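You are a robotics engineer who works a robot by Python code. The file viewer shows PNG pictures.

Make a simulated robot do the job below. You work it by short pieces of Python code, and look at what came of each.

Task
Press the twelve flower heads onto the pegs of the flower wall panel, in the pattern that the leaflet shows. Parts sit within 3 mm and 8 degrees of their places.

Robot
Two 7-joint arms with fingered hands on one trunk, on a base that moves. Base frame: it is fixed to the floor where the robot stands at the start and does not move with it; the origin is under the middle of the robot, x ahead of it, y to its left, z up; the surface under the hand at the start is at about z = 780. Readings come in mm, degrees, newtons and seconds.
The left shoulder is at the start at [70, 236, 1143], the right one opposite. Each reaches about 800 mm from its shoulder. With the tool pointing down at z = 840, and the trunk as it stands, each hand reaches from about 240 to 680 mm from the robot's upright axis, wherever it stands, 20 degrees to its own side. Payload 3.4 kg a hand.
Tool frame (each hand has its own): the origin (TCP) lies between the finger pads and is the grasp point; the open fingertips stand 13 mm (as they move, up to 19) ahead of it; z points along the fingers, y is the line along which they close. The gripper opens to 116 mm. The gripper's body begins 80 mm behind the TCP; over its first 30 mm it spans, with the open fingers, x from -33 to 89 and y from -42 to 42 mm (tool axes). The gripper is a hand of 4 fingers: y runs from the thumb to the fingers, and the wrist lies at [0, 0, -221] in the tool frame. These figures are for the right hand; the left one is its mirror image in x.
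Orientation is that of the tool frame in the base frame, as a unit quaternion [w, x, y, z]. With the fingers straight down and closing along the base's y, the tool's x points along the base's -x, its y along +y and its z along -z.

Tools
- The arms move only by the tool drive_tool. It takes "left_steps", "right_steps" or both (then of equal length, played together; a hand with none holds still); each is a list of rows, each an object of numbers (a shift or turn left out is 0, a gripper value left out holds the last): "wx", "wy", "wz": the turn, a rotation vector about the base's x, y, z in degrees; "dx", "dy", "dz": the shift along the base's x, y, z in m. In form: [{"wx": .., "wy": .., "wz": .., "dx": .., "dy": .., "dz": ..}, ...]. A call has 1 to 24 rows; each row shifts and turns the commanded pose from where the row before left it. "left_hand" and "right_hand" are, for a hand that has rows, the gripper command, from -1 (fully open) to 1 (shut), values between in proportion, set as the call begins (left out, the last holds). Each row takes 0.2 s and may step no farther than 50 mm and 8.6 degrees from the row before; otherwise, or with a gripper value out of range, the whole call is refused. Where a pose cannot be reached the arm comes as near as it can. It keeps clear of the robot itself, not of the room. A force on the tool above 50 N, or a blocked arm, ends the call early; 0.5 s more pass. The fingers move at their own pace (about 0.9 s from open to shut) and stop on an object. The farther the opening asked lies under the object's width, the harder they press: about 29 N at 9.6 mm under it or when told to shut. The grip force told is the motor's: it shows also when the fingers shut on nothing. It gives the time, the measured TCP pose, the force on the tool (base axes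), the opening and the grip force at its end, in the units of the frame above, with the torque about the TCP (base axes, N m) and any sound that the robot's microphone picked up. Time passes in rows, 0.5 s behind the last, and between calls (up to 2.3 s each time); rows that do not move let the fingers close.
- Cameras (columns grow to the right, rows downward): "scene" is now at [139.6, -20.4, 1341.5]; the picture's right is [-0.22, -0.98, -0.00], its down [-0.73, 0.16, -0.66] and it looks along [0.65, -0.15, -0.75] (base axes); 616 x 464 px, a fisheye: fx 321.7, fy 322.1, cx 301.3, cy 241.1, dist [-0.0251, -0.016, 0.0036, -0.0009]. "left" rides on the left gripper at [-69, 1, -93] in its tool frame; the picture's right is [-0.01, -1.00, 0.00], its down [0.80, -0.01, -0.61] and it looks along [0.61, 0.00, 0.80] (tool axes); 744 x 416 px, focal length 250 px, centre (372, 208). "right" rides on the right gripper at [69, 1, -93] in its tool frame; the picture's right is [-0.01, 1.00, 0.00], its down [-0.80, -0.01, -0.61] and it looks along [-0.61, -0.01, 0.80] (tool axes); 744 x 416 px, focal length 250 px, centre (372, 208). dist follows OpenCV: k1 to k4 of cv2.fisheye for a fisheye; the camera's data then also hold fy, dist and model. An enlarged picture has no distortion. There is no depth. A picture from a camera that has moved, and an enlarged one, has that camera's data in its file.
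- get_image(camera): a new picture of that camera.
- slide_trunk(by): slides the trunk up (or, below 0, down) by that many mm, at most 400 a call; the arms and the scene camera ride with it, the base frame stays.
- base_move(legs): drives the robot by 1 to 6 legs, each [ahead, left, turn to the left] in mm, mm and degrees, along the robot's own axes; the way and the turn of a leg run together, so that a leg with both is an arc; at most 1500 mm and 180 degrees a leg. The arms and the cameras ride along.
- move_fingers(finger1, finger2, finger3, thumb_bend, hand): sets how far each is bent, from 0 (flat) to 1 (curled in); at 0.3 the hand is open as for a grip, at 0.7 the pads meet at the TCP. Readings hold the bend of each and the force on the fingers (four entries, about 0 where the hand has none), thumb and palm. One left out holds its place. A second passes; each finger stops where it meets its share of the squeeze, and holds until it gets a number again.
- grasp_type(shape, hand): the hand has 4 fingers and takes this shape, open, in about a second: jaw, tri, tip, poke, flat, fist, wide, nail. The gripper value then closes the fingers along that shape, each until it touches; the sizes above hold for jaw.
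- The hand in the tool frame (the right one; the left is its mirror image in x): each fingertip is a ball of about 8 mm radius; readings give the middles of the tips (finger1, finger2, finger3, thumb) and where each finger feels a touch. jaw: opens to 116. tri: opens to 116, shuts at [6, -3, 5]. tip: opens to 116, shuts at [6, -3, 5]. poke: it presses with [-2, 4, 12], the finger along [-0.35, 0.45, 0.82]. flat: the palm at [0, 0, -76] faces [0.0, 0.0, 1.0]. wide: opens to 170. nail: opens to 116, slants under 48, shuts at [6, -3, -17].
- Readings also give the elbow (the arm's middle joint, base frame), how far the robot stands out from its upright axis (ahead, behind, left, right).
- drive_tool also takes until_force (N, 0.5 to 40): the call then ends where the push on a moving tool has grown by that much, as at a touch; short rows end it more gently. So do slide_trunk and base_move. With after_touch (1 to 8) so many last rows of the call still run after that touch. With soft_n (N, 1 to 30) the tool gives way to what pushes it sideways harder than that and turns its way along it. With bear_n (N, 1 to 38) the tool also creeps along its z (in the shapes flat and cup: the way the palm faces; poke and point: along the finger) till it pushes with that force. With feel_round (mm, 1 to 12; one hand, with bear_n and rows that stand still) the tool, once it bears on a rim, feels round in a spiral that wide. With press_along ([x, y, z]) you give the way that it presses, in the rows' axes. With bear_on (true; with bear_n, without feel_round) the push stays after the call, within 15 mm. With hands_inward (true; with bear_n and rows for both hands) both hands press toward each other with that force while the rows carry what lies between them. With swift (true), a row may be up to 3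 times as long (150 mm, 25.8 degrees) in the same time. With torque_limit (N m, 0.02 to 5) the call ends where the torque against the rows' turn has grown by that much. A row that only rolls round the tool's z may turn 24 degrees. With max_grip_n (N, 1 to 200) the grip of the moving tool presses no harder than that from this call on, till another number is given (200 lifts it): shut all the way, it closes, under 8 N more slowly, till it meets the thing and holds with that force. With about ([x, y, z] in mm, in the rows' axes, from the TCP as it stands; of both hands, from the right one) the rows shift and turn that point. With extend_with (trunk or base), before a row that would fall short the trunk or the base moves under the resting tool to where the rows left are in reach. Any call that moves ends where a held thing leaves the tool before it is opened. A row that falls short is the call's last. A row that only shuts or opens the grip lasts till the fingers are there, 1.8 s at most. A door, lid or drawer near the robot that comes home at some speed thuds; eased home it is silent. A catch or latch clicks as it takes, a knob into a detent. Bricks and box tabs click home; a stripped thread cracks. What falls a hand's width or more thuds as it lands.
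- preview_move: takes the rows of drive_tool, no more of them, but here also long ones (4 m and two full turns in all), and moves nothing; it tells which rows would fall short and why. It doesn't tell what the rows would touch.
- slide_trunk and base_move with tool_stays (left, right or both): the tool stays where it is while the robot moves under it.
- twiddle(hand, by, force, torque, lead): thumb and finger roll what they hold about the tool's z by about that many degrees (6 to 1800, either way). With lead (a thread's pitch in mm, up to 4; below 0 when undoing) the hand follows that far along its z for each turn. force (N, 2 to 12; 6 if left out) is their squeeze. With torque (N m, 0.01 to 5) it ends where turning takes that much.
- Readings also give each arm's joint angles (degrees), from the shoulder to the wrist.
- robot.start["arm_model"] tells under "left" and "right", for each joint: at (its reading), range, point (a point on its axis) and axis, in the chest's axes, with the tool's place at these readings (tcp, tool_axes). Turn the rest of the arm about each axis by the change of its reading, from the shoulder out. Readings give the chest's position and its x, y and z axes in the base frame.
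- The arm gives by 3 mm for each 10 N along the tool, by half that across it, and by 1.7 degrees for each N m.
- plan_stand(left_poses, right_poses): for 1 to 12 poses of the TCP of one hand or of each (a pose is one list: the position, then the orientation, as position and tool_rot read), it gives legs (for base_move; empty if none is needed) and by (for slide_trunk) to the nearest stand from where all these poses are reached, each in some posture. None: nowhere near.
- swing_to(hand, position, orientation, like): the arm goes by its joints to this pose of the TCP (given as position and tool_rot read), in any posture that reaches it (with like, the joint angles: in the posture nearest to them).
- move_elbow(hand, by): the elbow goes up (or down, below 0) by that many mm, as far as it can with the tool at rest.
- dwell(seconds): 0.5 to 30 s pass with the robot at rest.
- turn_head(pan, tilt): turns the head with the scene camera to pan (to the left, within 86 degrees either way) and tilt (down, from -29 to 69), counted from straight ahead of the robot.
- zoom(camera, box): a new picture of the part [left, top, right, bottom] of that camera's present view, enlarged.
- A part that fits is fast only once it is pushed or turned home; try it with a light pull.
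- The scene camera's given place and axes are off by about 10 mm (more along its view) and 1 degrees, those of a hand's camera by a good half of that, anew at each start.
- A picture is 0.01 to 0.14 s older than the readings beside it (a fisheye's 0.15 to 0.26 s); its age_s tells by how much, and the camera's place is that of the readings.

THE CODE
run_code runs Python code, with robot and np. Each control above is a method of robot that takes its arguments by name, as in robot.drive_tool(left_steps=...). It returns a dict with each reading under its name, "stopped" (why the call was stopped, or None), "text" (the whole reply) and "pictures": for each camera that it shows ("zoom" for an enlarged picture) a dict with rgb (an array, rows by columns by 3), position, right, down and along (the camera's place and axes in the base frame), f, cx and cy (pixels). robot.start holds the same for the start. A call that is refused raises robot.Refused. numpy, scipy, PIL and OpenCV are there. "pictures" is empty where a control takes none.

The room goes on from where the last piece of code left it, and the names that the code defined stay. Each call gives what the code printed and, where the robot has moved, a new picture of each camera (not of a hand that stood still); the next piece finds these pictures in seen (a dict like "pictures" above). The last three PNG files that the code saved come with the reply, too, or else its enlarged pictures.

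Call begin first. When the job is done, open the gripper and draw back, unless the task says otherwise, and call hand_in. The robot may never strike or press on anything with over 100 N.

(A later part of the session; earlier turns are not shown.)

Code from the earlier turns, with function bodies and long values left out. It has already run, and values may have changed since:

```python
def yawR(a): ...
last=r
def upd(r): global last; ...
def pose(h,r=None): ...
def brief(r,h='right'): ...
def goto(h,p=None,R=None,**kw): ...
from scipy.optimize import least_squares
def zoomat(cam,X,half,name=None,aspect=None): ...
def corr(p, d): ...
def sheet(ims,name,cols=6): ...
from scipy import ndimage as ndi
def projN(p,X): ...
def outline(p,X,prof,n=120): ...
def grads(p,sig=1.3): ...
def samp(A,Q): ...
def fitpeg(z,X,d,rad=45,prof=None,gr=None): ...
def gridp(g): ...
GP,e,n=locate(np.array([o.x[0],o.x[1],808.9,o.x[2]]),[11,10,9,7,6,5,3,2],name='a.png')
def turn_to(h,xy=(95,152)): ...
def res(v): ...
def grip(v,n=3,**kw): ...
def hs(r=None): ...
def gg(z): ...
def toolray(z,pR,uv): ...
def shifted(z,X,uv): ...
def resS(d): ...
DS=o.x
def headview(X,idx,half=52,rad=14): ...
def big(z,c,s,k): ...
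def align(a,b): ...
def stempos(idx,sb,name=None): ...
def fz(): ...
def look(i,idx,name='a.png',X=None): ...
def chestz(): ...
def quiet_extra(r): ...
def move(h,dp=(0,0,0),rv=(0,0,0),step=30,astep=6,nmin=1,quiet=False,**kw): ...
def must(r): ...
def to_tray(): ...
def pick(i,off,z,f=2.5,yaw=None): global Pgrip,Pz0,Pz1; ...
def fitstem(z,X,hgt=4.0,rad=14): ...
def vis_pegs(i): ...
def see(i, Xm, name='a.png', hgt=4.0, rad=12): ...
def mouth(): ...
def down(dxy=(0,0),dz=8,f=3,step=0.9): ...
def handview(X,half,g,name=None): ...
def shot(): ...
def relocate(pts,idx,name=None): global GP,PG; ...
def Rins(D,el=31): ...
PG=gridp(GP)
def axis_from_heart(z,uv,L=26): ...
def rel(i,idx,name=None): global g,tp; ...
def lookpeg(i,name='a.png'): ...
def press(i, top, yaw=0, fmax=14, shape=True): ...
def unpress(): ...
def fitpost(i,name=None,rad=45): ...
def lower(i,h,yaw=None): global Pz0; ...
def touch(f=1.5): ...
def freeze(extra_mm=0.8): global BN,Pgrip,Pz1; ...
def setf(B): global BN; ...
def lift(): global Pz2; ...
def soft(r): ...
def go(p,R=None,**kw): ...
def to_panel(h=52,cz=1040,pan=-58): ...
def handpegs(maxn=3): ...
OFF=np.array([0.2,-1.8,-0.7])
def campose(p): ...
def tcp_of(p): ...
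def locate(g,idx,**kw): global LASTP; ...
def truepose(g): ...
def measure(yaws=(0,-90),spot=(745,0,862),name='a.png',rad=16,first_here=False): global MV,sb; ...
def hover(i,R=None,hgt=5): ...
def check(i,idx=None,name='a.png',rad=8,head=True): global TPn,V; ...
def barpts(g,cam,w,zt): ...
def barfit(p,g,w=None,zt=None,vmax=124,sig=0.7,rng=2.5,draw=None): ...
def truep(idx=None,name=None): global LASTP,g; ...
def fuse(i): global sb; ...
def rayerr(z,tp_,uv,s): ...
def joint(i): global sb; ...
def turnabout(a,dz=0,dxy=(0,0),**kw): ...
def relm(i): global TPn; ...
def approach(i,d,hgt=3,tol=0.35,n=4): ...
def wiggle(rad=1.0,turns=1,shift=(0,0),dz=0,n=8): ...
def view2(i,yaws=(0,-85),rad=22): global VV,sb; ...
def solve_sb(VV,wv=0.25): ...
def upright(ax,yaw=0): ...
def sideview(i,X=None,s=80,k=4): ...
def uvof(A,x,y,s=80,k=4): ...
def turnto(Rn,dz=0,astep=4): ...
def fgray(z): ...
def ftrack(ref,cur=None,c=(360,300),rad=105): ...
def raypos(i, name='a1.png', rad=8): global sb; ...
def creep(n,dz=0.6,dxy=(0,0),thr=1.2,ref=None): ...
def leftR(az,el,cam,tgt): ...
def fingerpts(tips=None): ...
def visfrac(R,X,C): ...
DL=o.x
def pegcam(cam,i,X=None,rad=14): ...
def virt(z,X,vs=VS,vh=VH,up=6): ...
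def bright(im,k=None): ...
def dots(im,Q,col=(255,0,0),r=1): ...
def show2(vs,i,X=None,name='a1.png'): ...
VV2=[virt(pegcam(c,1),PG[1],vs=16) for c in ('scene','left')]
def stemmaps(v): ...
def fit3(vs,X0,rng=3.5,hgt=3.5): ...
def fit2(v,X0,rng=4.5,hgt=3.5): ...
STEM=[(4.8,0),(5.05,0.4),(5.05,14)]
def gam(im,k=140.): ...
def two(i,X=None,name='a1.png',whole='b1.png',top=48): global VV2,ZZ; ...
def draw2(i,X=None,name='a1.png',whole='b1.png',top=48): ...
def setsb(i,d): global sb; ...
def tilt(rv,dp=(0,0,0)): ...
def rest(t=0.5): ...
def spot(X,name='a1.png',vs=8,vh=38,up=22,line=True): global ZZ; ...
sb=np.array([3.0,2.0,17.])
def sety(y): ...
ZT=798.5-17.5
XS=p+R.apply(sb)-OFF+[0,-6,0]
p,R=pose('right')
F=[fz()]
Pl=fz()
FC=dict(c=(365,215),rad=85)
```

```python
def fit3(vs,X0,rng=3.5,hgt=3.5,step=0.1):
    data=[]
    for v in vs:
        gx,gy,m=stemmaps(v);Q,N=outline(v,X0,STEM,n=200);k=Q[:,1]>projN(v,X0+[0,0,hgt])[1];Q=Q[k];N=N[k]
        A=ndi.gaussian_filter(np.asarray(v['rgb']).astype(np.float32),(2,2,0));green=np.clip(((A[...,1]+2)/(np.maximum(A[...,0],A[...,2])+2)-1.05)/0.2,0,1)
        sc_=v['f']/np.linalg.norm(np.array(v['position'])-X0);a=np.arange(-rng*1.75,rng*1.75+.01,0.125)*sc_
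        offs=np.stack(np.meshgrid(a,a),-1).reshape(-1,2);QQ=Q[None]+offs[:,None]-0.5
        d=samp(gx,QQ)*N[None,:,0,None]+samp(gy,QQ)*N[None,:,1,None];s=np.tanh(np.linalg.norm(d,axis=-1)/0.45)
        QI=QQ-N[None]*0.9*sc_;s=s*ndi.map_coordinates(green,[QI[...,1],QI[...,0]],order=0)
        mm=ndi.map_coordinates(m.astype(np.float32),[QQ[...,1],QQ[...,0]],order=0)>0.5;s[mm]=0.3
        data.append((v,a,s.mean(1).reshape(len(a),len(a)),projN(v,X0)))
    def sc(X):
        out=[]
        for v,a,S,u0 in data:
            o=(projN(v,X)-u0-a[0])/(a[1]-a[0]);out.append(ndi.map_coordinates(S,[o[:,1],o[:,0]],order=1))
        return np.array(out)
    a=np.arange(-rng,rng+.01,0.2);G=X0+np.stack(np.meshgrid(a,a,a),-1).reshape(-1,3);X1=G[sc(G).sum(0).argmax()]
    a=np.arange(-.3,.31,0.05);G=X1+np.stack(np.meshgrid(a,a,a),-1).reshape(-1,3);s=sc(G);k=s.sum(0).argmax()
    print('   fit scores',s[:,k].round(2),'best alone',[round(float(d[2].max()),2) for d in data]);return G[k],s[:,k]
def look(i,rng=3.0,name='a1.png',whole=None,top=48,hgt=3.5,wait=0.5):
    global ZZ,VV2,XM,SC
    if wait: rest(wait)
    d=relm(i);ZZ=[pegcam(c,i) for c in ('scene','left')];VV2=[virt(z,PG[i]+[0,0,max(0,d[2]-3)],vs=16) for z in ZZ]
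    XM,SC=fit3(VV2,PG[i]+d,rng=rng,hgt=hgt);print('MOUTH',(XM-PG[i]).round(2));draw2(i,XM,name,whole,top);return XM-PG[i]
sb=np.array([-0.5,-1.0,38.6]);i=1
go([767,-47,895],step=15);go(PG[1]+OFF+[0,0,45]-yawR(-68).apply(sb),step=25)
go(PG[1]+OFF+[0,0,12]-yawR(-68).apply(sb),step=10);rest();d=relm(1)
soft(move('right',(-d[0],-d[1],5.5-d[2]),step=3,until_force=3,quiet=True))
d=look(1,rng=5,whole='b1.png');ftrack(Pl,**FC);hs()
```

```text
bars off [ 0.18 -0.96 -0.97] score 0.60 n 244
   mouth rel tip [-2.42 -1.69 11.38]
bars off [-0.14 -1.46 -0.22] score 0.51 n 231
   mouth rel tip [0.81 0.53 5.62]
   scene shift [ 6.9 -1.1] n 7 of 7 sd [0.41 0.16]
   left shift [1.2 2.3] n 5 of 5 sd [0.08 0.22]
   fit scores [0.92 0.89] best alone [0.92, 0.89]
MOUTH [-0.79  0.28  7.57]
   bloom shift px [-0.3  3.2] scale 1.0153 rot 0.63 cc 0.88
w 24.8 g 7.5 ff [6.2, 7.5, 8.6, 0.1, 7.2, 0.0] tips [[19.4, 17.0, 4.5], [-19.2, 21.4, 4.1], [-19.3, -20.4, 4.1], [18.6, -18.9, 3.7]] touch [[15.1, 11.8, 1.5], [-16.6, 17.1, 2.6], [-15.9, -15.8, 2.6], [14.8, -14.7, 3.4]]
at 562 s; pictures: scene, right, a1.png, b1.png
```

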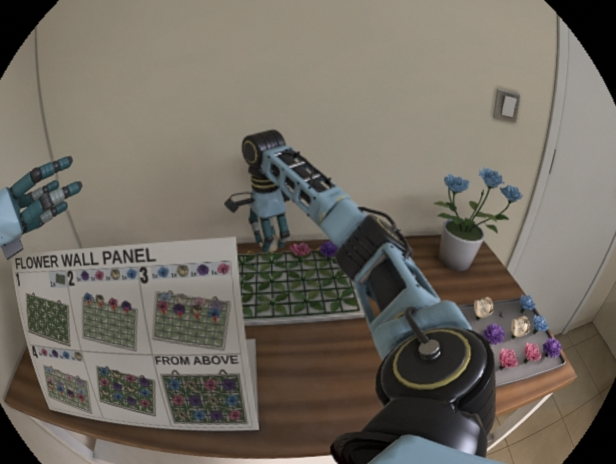

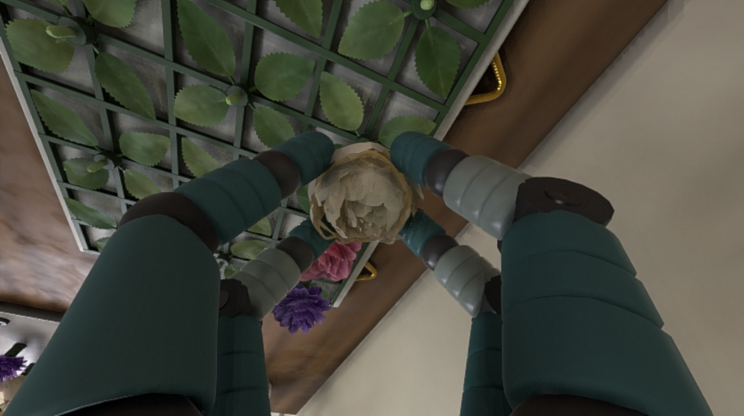

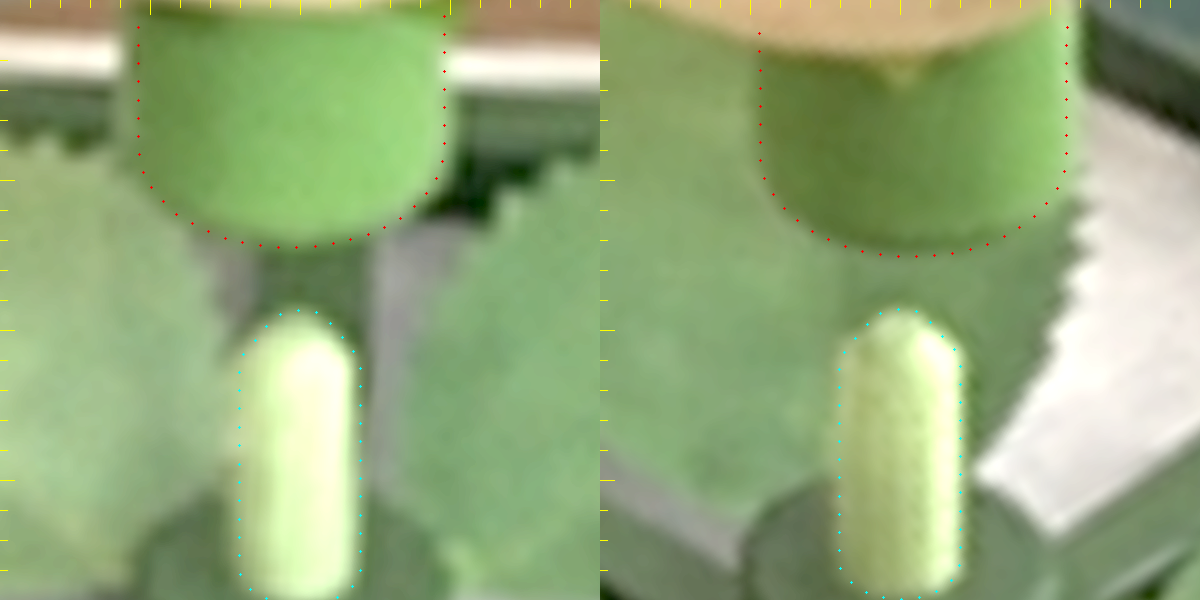

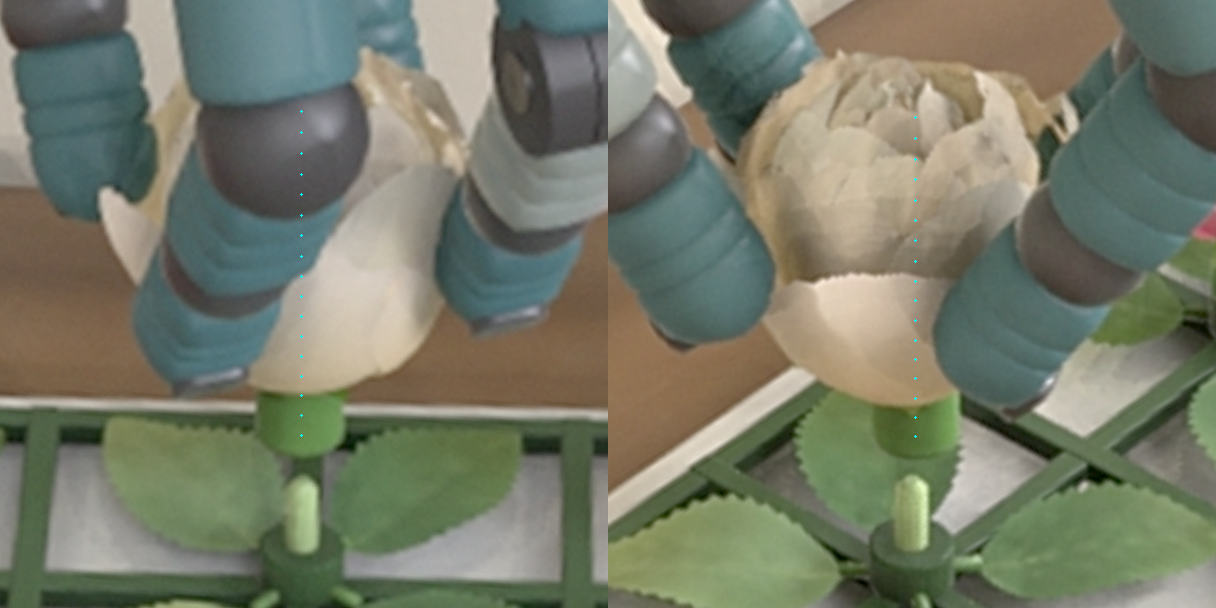

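```python
STEM=[(5.0,0),(5.25,0.4),(5.25,14)]
setsb(1,d);tilt([3,-0.5,0],(-d[0],-d[1],2.2-d[2]))
d=look(1,rng=2)
if np.hypot(d[0],d[1])>0.35:
    setsb(1,d);soft(move('right',(-d[0],-d[1],1.5-d[2]),quiet=True));d=look(1,rng=1.5)
Pm=fz();setsb(1,d)
if np.hypot(d[0],d[1])<0.6:
    r=down((-d[0],-d[1]),d[2]+3.5,f=3,step=0.7);ftrack(Pm,**FC)
    d=look(1,rng=2,whole='b1.png')
```

```text
sb [-0.14 -2.57 36.64]
bars off [-0.01 -1.17 -0.57] score 0.57 n 213
   mouth rel tip [-0.78 -0.79  1.46]
   scene shift [ 6.8 -1.1] n 6 of 6 sd [0.41 0.14]
   left shift [1.1 2.3] n 5 of 5 sd [0.16 0.34]
   fit scores [0.84 0.96] best alone [0.84, 0.96]
MOUTH [-0.98 -0.69  2.11]
sb [ 0.05 -2.7  36.  ]
bars off [-0.29 -1.01 -0.29] score 0.55 n 212
   mouth rel tip [-0.13  0.7   0.98]
   scene shift [ 7.  -1.1] n 6 of 6 sd [0.35 0.18]
   left shift [1.3 2.3] n 5 of 5 sd [0.16 0.27]
   fit scores [0.86 0.94] best alone [0.86, 0.94]
MOUTH [-0.28  0.7   1.53]
sb [ 0.13 -2.82 35.45]
at 564 s; pictures: scene, right, a1.png
```

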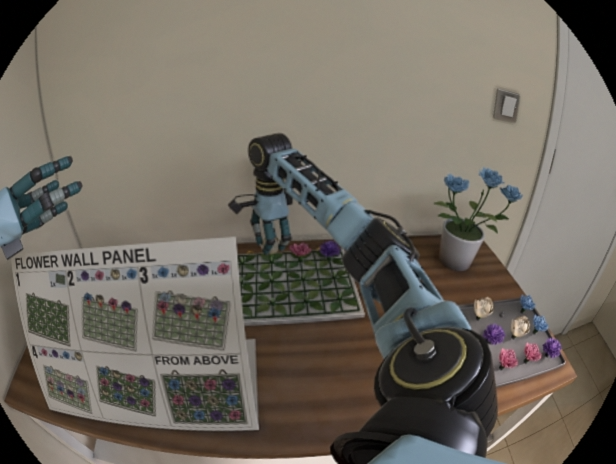

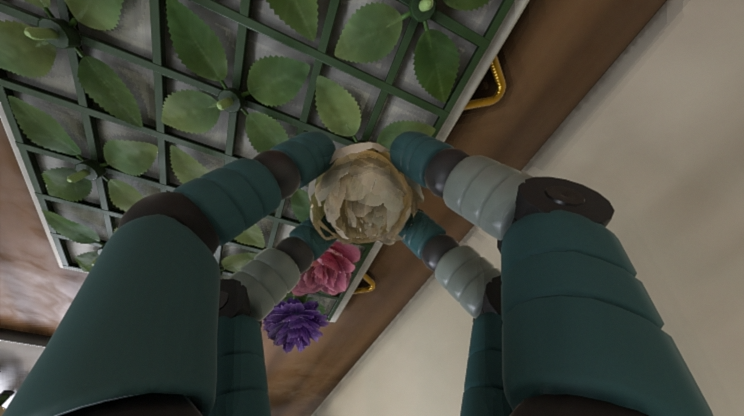

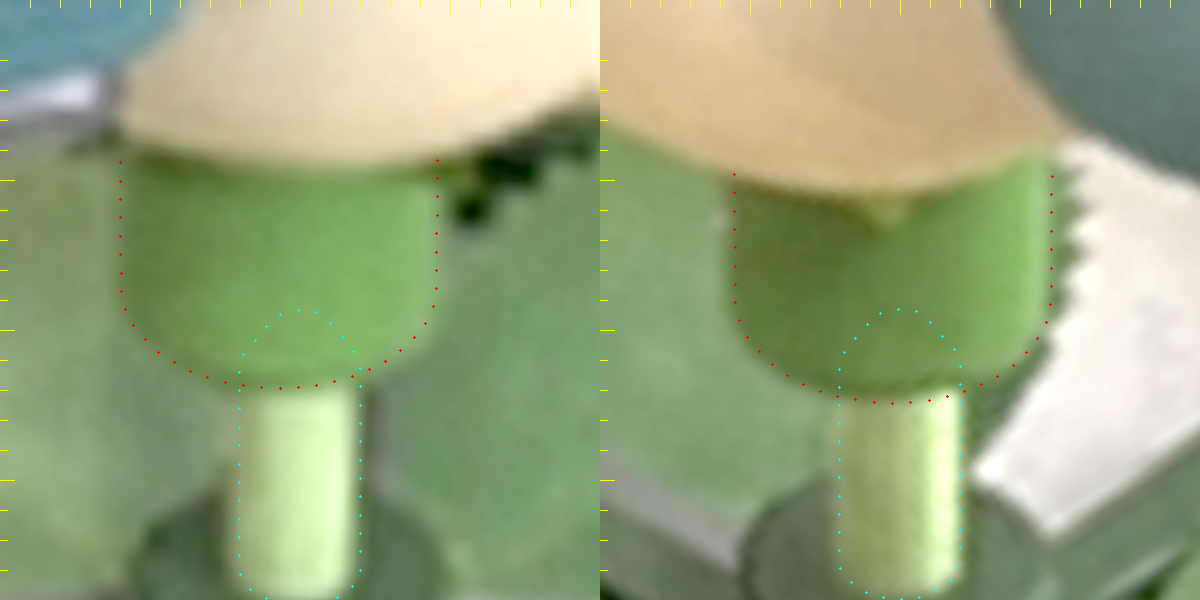

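```python
r=down((0.25,-0.5),5.0,f=3,step=0.7);ftrack(Pm,**FC)
d=look(1,rng=2.5,whole='b1.png');print(last['right_mean force']);hs()
```

```text
right pos [841.5 182.9 847.5] rot [  2.8    1.34 -67.97] F [0.4, 1.4, 1.8] w 25.5 g 8.1 stop None
[]
w 25.5 g 8.1 ff [6.3, 7.5, 8.4, 0.0, 7.0, 0.0] tips [[19.4, 17.0, 4.5], [-19.2, 21.4, 4.1], [-19.3, -20.4, 4.1], [18.6, -18.9, 3.7]] touch [[14.4, 12.0, 2.0], [-15.9, 17.2, 1.9], [-15.8, -15.7, 3.1], [15.2, -15.4, 2.0]]
   bloom shift px [0.2 1.1] scale 1.0043 rot 0.15 cc 0.99
bars off [ 0.39 -1.01 -0.83] score 0.53 n 199
   mouth rel tip [-0.59 -0.27 -2.6 ]
   scene shift [ 7.1 -1.2] n 6 of 6 sd [0.46 0.22]
   left shift [1.2 2.2] n 5 of 5 sd [0.18 0.32]
   fit scores [0.82 0.98] best alone [0.82, 0.98]
MOUTH [ 0.06 -0.12 -2.6 ]
[0.26, 1.32, 1.83]
w 25.5 g 8.2 ff [6.4, 7.5, 8.4, 0.0, 7.1, 0.0] tips [[19.4, 17.0, 4.5], [-19.2, 21.4, 4.1], [-19.3, -20.4, 4.1], [18.6, -18.9, 3.7]] touch [[14.9, 12.6, 2.1], [-16.5, 17.5, 1.0], [-15.6, -16.8, 3.2], [14.5, -15.0, 2.4]]
at 567 s; pictures: scene, right, a1.png, b1.png
```

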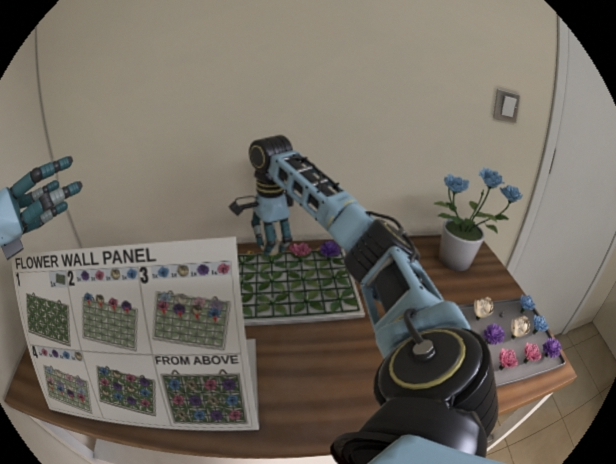

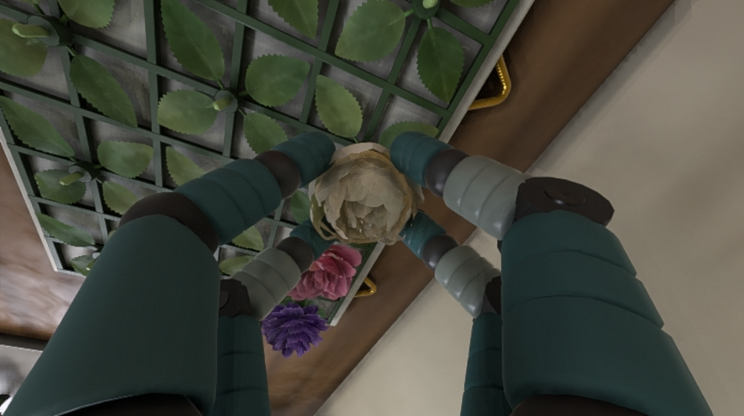

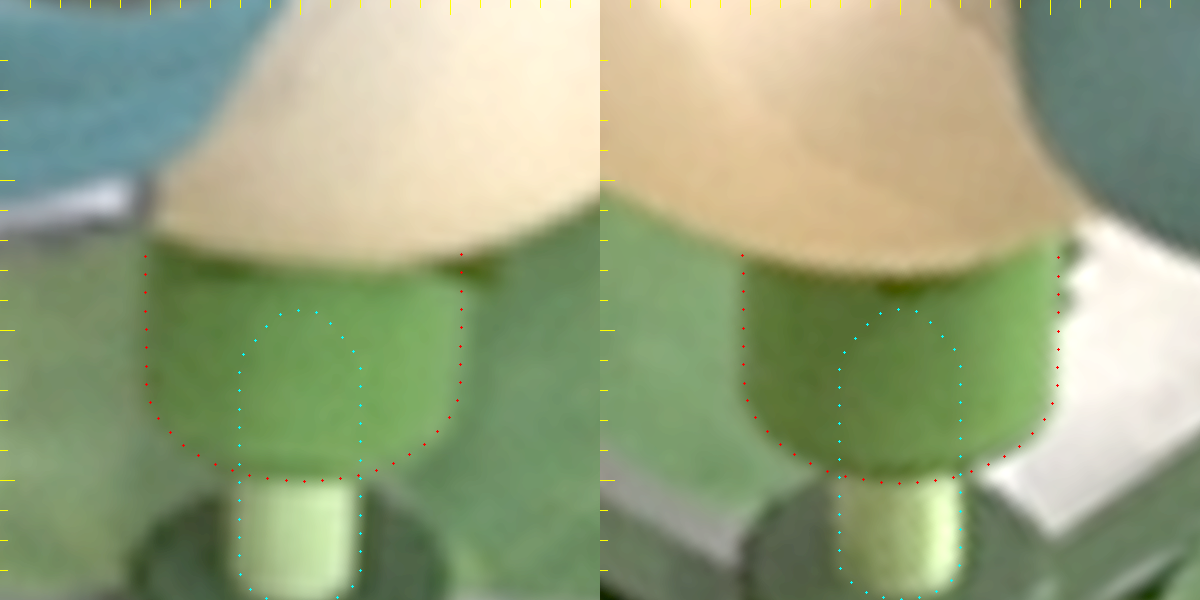

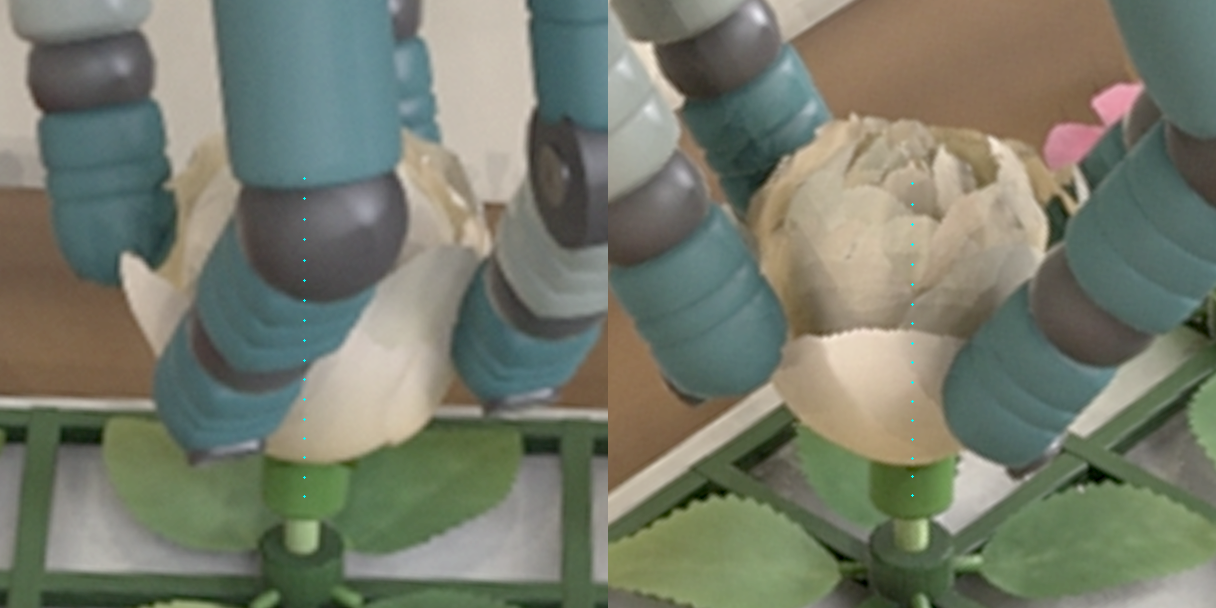

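```python
r=down((0,0.4),10.0,f=11,step=0.9);ftrack(Pm,**FC)
d=look(1,rng=4,whole='b1.png');print(last['right_mean force']);hs()
```

```text
right pos [842.7 184.1 837.9] rot [  2.8    1.34 -67.97] F [0.3, 1.0, 5.1] w 25.5 g 8.0 stop None
[]
w 25.5 g 8.0 ff [5.8, 5.4, 6.9, 0.1, 6.4, 0.0] tips [[19.0, 16.0, 3.1], [-19.2, 19.1, 3.2], [-19.2, -18.4, 3.1], [19.2, -18.1, 4.1]] touch [[15.2, 12.1, 2.2], [-14.6, 13.8, 0.9], [-13.8, -15.3, 0.2], [15.0, -13.7, 2.2]]
   bloom shift px [ 0.6 12.5] scale 1.0441 rot -0.26 cc 0.92
bars off [-0.26 -1.75 -1.15] score 0.58 n 173
   mouth rel tip [ -0.07   1.05 -10.97]
   scene shift [ 7.5 -0.7] n 6 of 6 sd [0.28 0.18]
   left shift [-3.2  0.4] n 5 of 5 sd [0.16 0.18]
   fit scores [0.84 0.93] best alone [0.84, 0.94]
MOUTH [ 0.18 -0.05 -6.67]
[-0.64, 0.2, 4.86]
w 25.5 g 8.3 ff [5.8, 5.3, 6.8, 0.0, 6.3, 0.1] tips [[19.0, 16.0, 3.1], [-19.2, 19.1, 3.2], [-19.2, -18.4, 3.1], [19.2, -18.1, 4.1]] touch [[15.0, 12.0, 1.9], [-14.7, 14.3, 1.5], [-14.2, -14.6, 1.7], [14.9, -14.7, 2.5]]
at 571 s; pictures: scene, right, a1.png, b1.png
```

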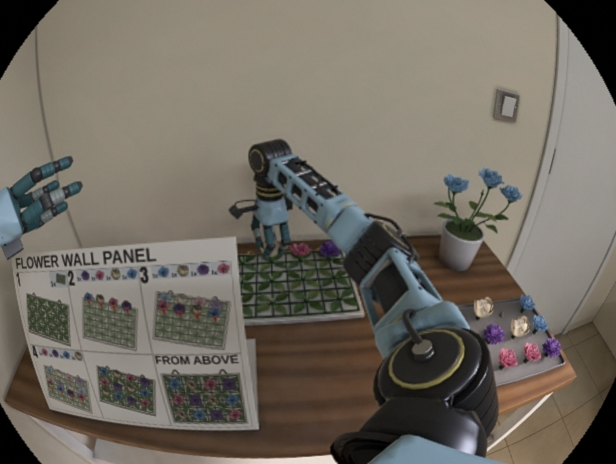

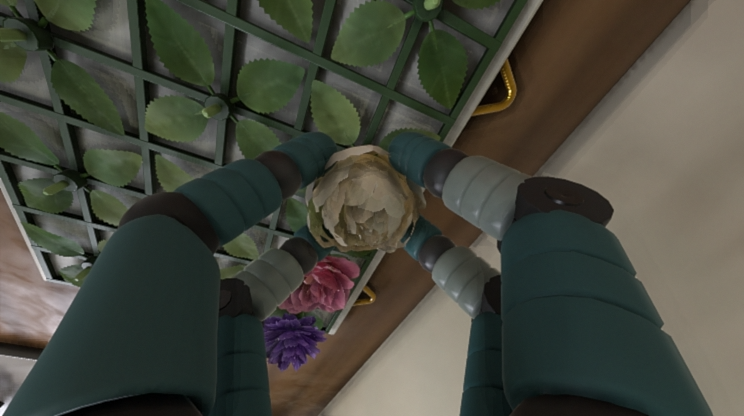

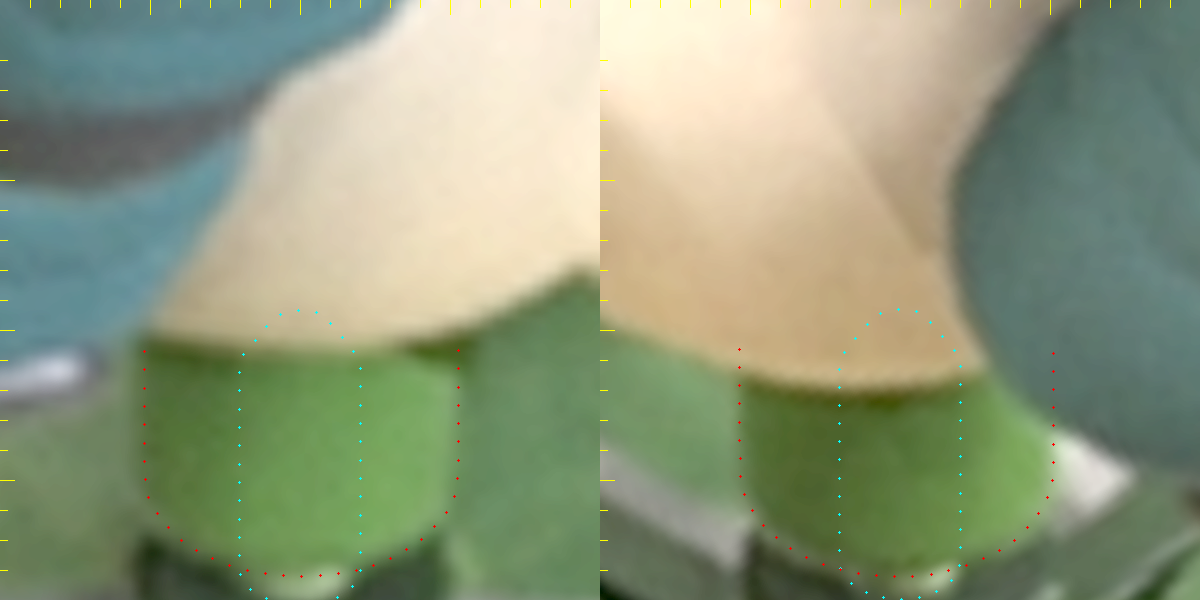

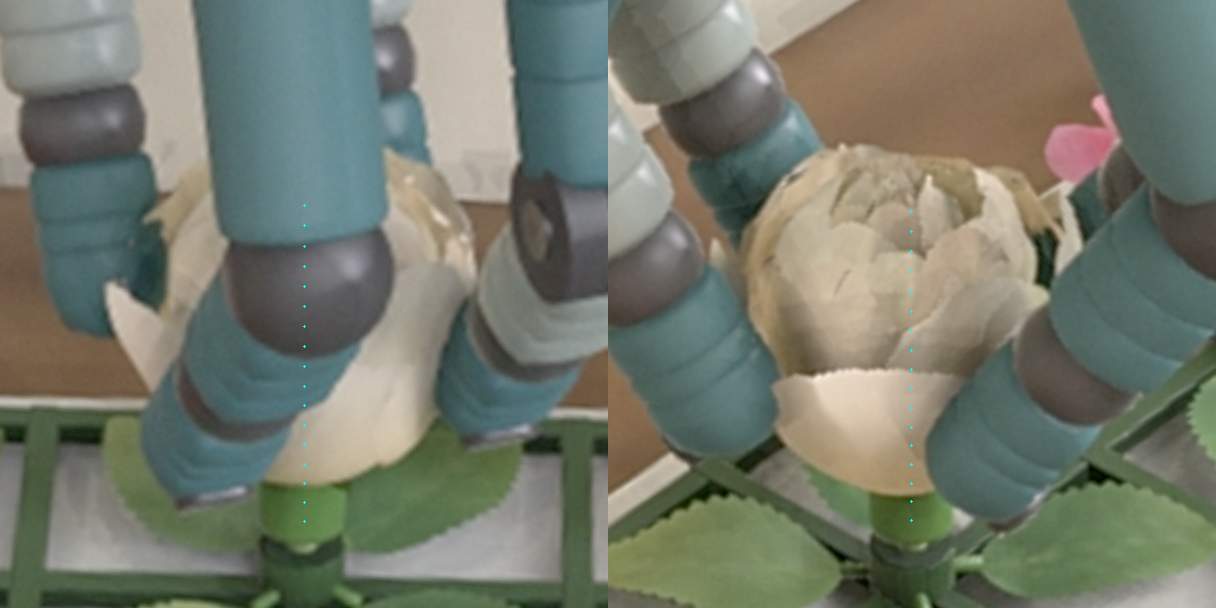

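```python
def release(v=0.15,up=1.2):
    soft(move('right',(0,0,up),step=1.2,quiet=True))
    r=upd(robot.drive_tool(right_steps=[{}],right_hand=v,max_grip_n=12));hs()
    soft(move('right',(0,0,12),step=4,quiet=True));must(move('right',(0,0,30),step=10,quiet=True))
def press(i,top,depth=6.5,yaw=0,fmax=14,cp=(2,-1)):
    R=yawR(yaw);zc=PG[i][2]-depth+top+14;t=PG[i]+OFF-R.apply([cp[0],cp[1],0])
    p,_=pose('right')
    if p[2]<zc+18: must(goto('right',[p[0],p[1],zc+20],step=8,quiet=True,until_force=3))
    r=upd(robot.grasp_type(shape='poke',hand='right'))
    must(goto('right',[t[0],t[1],zc+16],R,step=20,quiet=True))
    r=goto('right',[t[0],t[1],zc-10],R,step=2,until_force=3,quiet=True);hs();z0=pose('right')[0][2]
    r=move('right',(0,0,-12),step=0.9,until_force=fmax);hs();print('sank',z0-pose('right')[0][2],'touch z - expected',z0-zc)
    return r
def seat(i,name='a1.png',whole='b1.png',top=48,d0=-9.5):
    global ZZ,VV2,XM
    rest();ZZ=[pegcam(c,i) for c in ('scene','left')];VV2=[virt(z,PG[i]-[0,0,6],vs=16) for z in ZZ]
    XM,s=fit3(VV2,PG[i]+[0,0,d0],rng=3);print('MOUTH',(XM-PG[i]).round(2));draw2(i,XM,name,whole,top)
OFF=np.array([0.0,-1.2,-0.6])
release()
r=press(1,48,depth=6.7,yaw=-68)
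must(move('right',(0,0,8),step=2,quiet=True));seat(1,name='c1.png')
```

```text
w 49.1 g 0.0 ff [0.1, 0.0, 0.1, 0.1, 0.0, 0.0] tips [[19.2, 31.6, 5.0], [-18.5, 32.0, 4.7], [-18.9, -32.0, 4.2], [18.6, -33.2, 5.2]] touch None
["stopped in row 9 (right hand): the force on the tool changed by as much as was asked; the commanded pose now lies on the row's line, as far along as the tool got"]
right pos [842.  182.2 873. ] rot [  0.12   0.12 -67.98] F [-0.8, 0.5, 2.2] w 0.0 g 0.0 stop stopped in row 9 (right hand): the force on the tool changed by as much as was asked; the commanded pose now lies on the row's line, as far along as the tool got
w 0.0 g 0.0 ff [0.0, 0.0, 0.0, 0.0, 1.4, 0.0] tips [[19.0, 13.4, -20.6], [-18.9, 12.0, -21.3], [-18.4, -13.2, -21.1], [1.7, 0.5, 6.3]] touch [None, None, None, [3.1, -1.3, 15.6]]
['heard: snap', "stopped in row 14 (right hand): the force on the tool changed by as much as was asked; the commanded pose now lies on the row's line, as far along as the tool got"]
right pos [839.9 183.7 870.9] rot [  0.24   0.12 -67.98] F [0.6, 0.8, 4.3] w 0.0 g 0.0 stop stopped in row 14 (right hand): the force on the tool changed by as much as was asked; the commanded pose now lies on the row's line, as far along as the tool got
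w 0.0 g 0.0 ff [0.1, 0.0, 0.1, 0.1, 4.5, 0.1] tips [[19.0, 13.4, -20.6], [-18.9, 12.0, -21.3], [-18.4, -13.2, -21.1], [1.6, -1.1, 7.3]] touch [None, None, None, [1.6, -3.0, 17.4]]
sank 2.1000000000000227 touch z - expected 4.621939086901762
   scene shift [ 7.2 -1.4] n 6 of 6 sd [0.31 0.16]
   left shift [-2.3  1.5] n 5 of 5 sd [0.24 0.32]
   fit scores [0.76 0.86] best alone [0.76, 0.86]
MOUTH [  0.35  -0.25 -10.35]
at 586 s; pictures: scene, right, c1.png, b1.png
```

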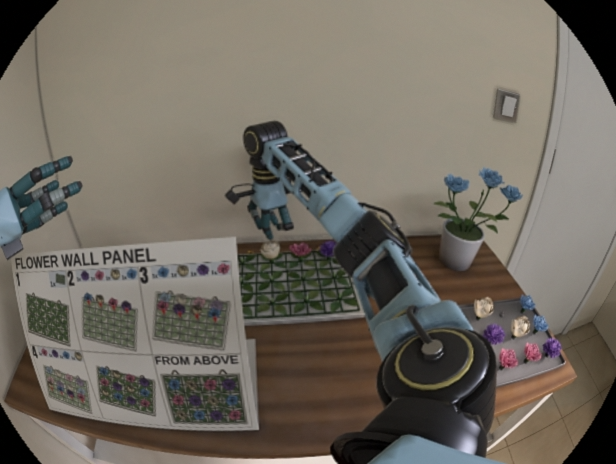

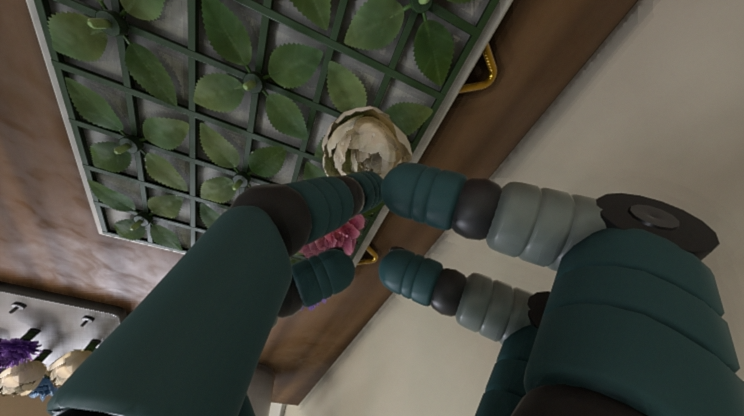

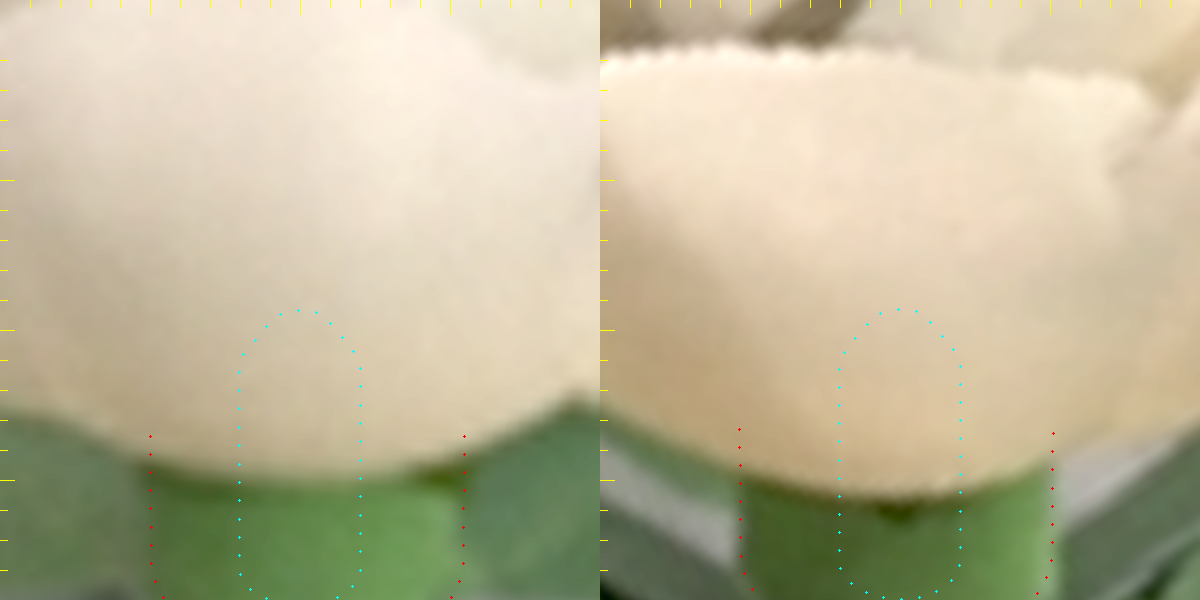

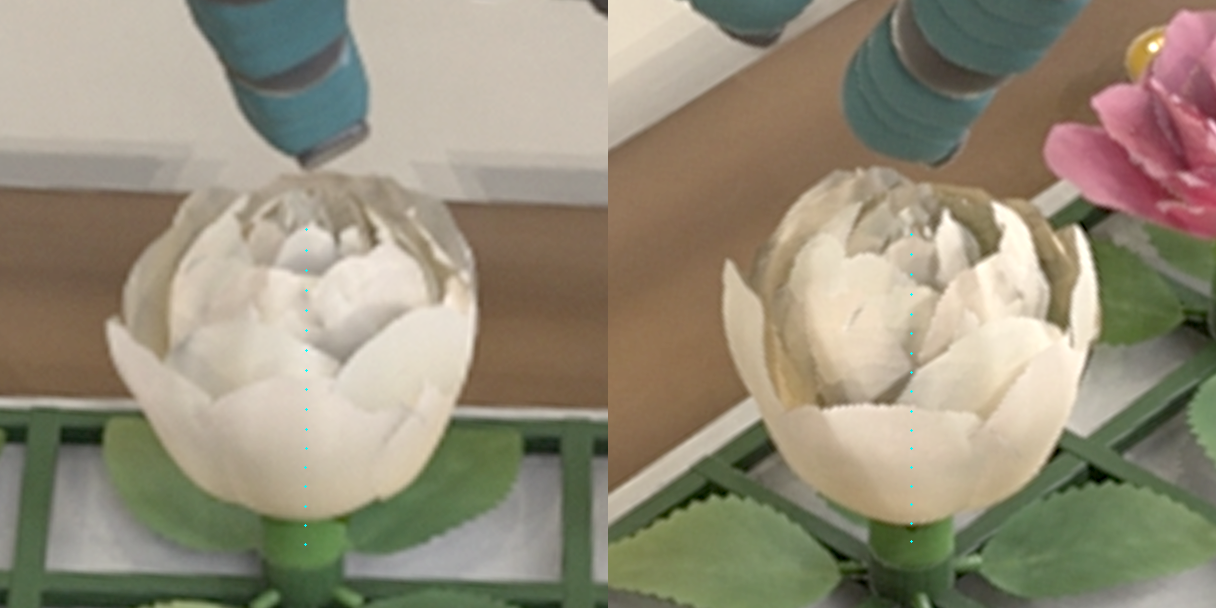

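```python
DONE=[3,2,1]
must(move('right',(0,0,25),step=10,quiet=True))
t=PG[7]+OFF+[-0,19,0]-yawR(0).apply([1.7,0,0])
must(goto('right',[t[0],t[1],895],yawR(0),step=20,astep=7,quiet=True))
must(goto('right',[t[0],t[1],840],step=15,quiet=True));rest();hs();tp=truep()
tipw=tp[0]+tp[1].apply(last['right_fingertips'][3]);print(tipw-PG[7])
r=move('right',(PG[7][0]-tipw[0],0,809.5-tipw[2]),step=4,until_force=2.5);hs();rest();tp=truep()
tipw=tp[0]+tp[1].apply(last['right_fingertips'][3]);print(tipw-PG[7])
spot(PG[7],line=False,vs=6,vh=50,up=20)
```

```text
w 0.0 g 0.1 ff [0.0, 0.0, 0.0, 0.1, 0.0, 0.0] tips [[19.0, 13.4, -20.6], [-18.9, 12.0, -21.3], [-18.4, -13.2, -21.1], [0.9, 0.9, 5.0]] touch None
bars off [ 0.21 -1.36  0.34] score 0.59 n 197
[ 1.54 19.85 21.66]
right pos [767.2  64.7 815.8] rot [0.34 0.   0.  ] F [0.0, -0.4, -0.3] w 0.0 g 0.0 stop None
w 0.0 g 0.0 ff [0.0, 0.0, 0.0, 0.1, 0.0, 0.0] tips [[19.0, 13.4, -20.6], [-18.9, 12.0, -21.3], [-18.4, -13.2, -21.1], [0.9, 0.9, 5.0]] touch None
bars off [-0.41 -2.09  0.11] score 0.53 n 132
[ 0.27 19.81 -3.4 ]
at 594 s; pictures: scene, right, a1.png
```

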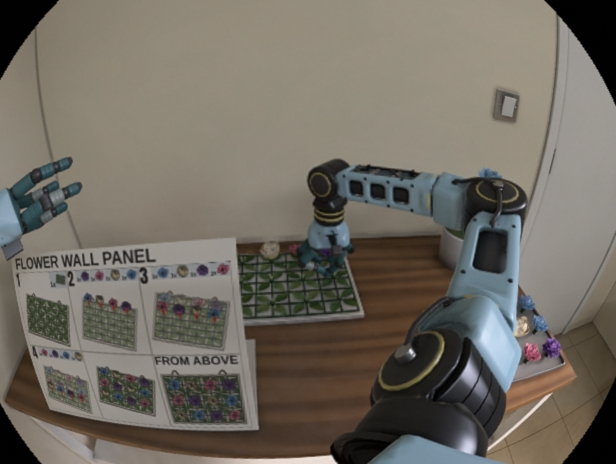

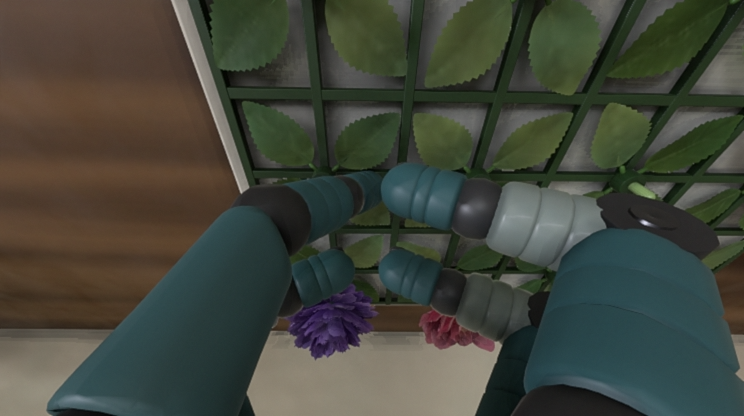

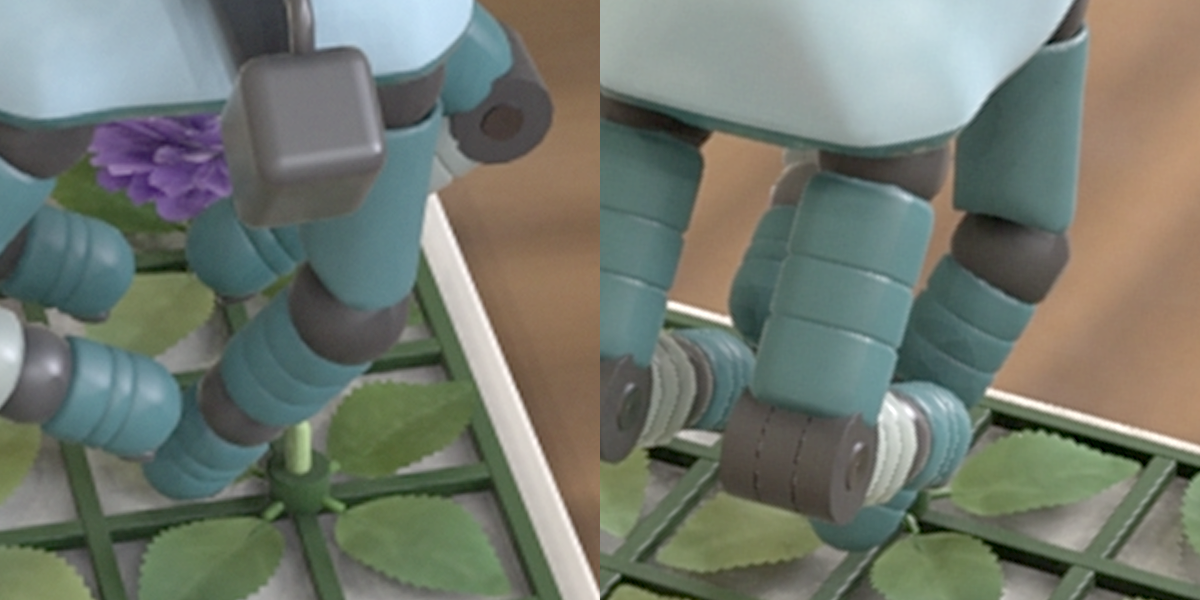

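```python
r=move('right',(1.2,-8,-1),step=2,until_force=7);hs()
r=move('right',(0,-16,0),step=2,until_force=7);hs();rest()
def findpanel(shift=(0,0),rad=40):
    global GP,PG
    g0=GP.copy();g0[:2]+=shift;P0=gridp(g0);obs=[]
    for cam in ('scene','left'):
        z=corr(zoomat(cam,P0.mean(0)+[-20,0,0],62 if cam=='scene' else 70),DS if cam=='scene' else DL);gr=grads(z,0.9);H,W=np.asarray(z['rgb']).shape[:2]
        if cam=='scene': k=z['f']/(321.7*616/102);z['cx']+=7.3*k;z['cy']-=0.9*k
        else: z['cx']+=-2;z['cy']+=1.3
        for j in range(12):
            u0=projN(z,P0[j])
            if j in DONE or not(20<u0[0]<W-20 and 20<u0[1]<H-25):continue
            u,s,Q=fitpeg(z,P0[j],np.zeros(6),rad=rad,gr=gr)
            if s>0.75:obs.append((z,j,u))
    f=lambda v:np.concatenate([projN(z,gridp([v[0],v[1],GP[2],v[2]])[j])-u for z,j,u in obs])
    o=least_squares(f,[g0[0],g0[1],g0[3]],loss='cauchy',f_scale=1.0);e=np.abs(o.fun).reshape(-1,2).max(1)
    g=np.array([o.x[0],o.x[1],GP[2],o.x[2]]);print('panel',g,'moved',g-GP,'inliers',(e<2.5).sum(),'of',len(e),'res',np.median(e).round(2));return g
g=findpanel((0,-14))
```

```text
right pos [766.7  56.5 814. ] rot [0.34 0.   0.  ] F [0.2, 0.9, 0.2] w 0.0 g 0.2 stop None
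w 0.0 g 0.2 ff [0.0, 0.0, 0.0, 0.0, 0.8, 0.0] tips [[19.0, 13.4, -20.6], [-18.9, 12.0, -21.3], [-18.4, -13.2, -21.1], [0.7, 1.5, 5.0]] touch [None, None, None, [0.5, -8.2, 4.8]]
right pos [766.6  41.1 815.5] rot [0.34 0.   0.  ] F [-0.6, 1.4, 0.0] w 0.0 g 0.1 stop None
w 0.0 g 0.1 ff [0.0, 0.0, 0.0, 0.0, 1.8, 0.0] tips [[19.0, 13.4, -20.6], [-18.9, 12.0, -21.3], [-18.4, -13.2, -21.1], [1.2, 0.5, 5.8]] touch [None, None, None, [-2.2, -7.2, 7.4]]
panel [770.52 138.59 813.08  -1.37] moved [  2.06 -14.05   0.     0.62] inliers 16 of 16 res 0.37
at 598 s; pictures: scene, right, 1279_zoom.png, 1281_zoom.png
```

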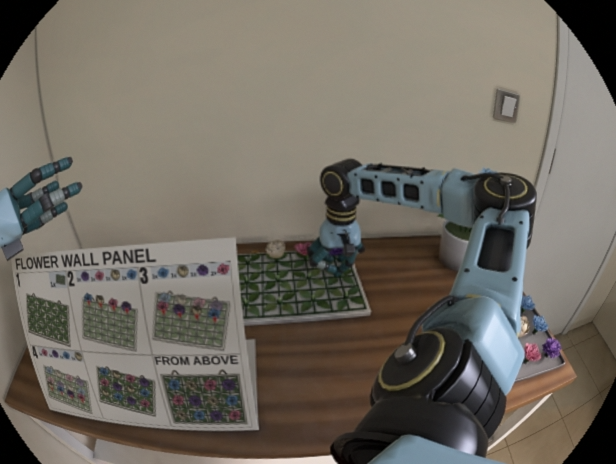

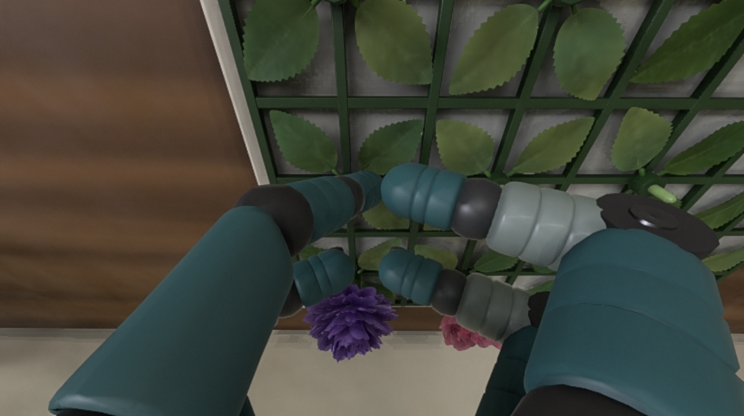

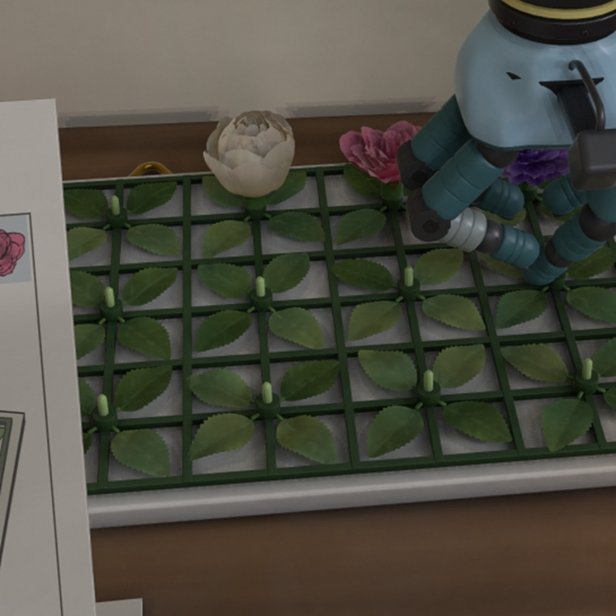

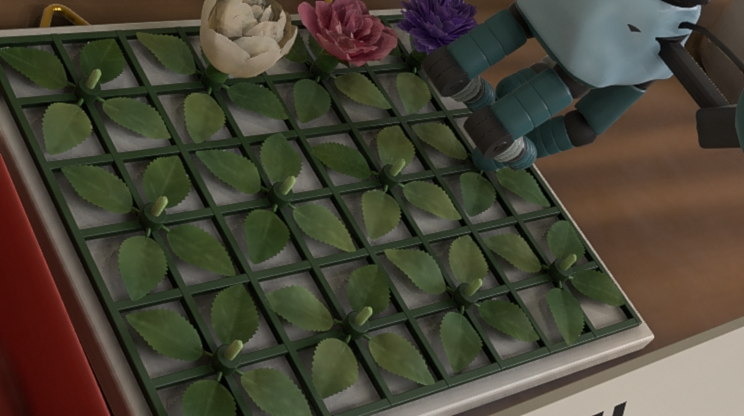

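```python
GP=g.copy();PG=gridp(GP)
r=move('right',(1.5,-20,0),step=2,until_force=7);hs()
must(move('right',(0,7,1),step=3,quiet=True));must(move('right',(0,0,80),step=12,quiet=True,until_force=4))
upd(robot.grasp_type(shape='jaw',hand='right'))
must(goto('right',[760,-20,900],step=25,quiet=True));rest()
g=findpanel((1,-20));GP=g.copy();PG=gridp(GP);print(PG.round(1))
tp=truep()
```

```text
right pos [768.4  20.8 814.5] rot [0.34 0.   0.  ] F [0.3, 2.2, 0.8] w 0.0 g 0.1 stop None
w 0.0 g 0.1 ff [0.1, 0.1, 0.1, 0.1, 1.9, 0.0] tips [[19.0, 13.4, -20.6], [-18.9, 12.0, -21.3], [-18.4, -13.2, -21.1], [1.2, 0.5, 5.8]] touch [None, None, None, [-3.9, -7.4, 7.3]]
panel [771.63 118.56 813.08  -0.82] moved [  1.11 -20.03   0.     0.55] inliers 17 of 17 res 0.44
[[843.1 222.5 813.1]
 [842.1 152.6 813.1]
 [841.1  82.6 813.1]
 [840.1  12.6 813.1]
 [773.1 223.5 813.1]
 [772.1 153.6 813.1]
 [771.1  83.6 813.1]
 [770.1  13.6 813.1]
 [703.1 224.5 813.1]
 [702.1 154.6 813.1]
 [701.1  84.6 813.1]
 [700.1  14.6 813.1]]
bars off [ 1.22 -1.45  0.33] score 0.65 n 312
at 607 s; pictures: scene, right, 1290_zoom.png, 1292_zoom.png
```

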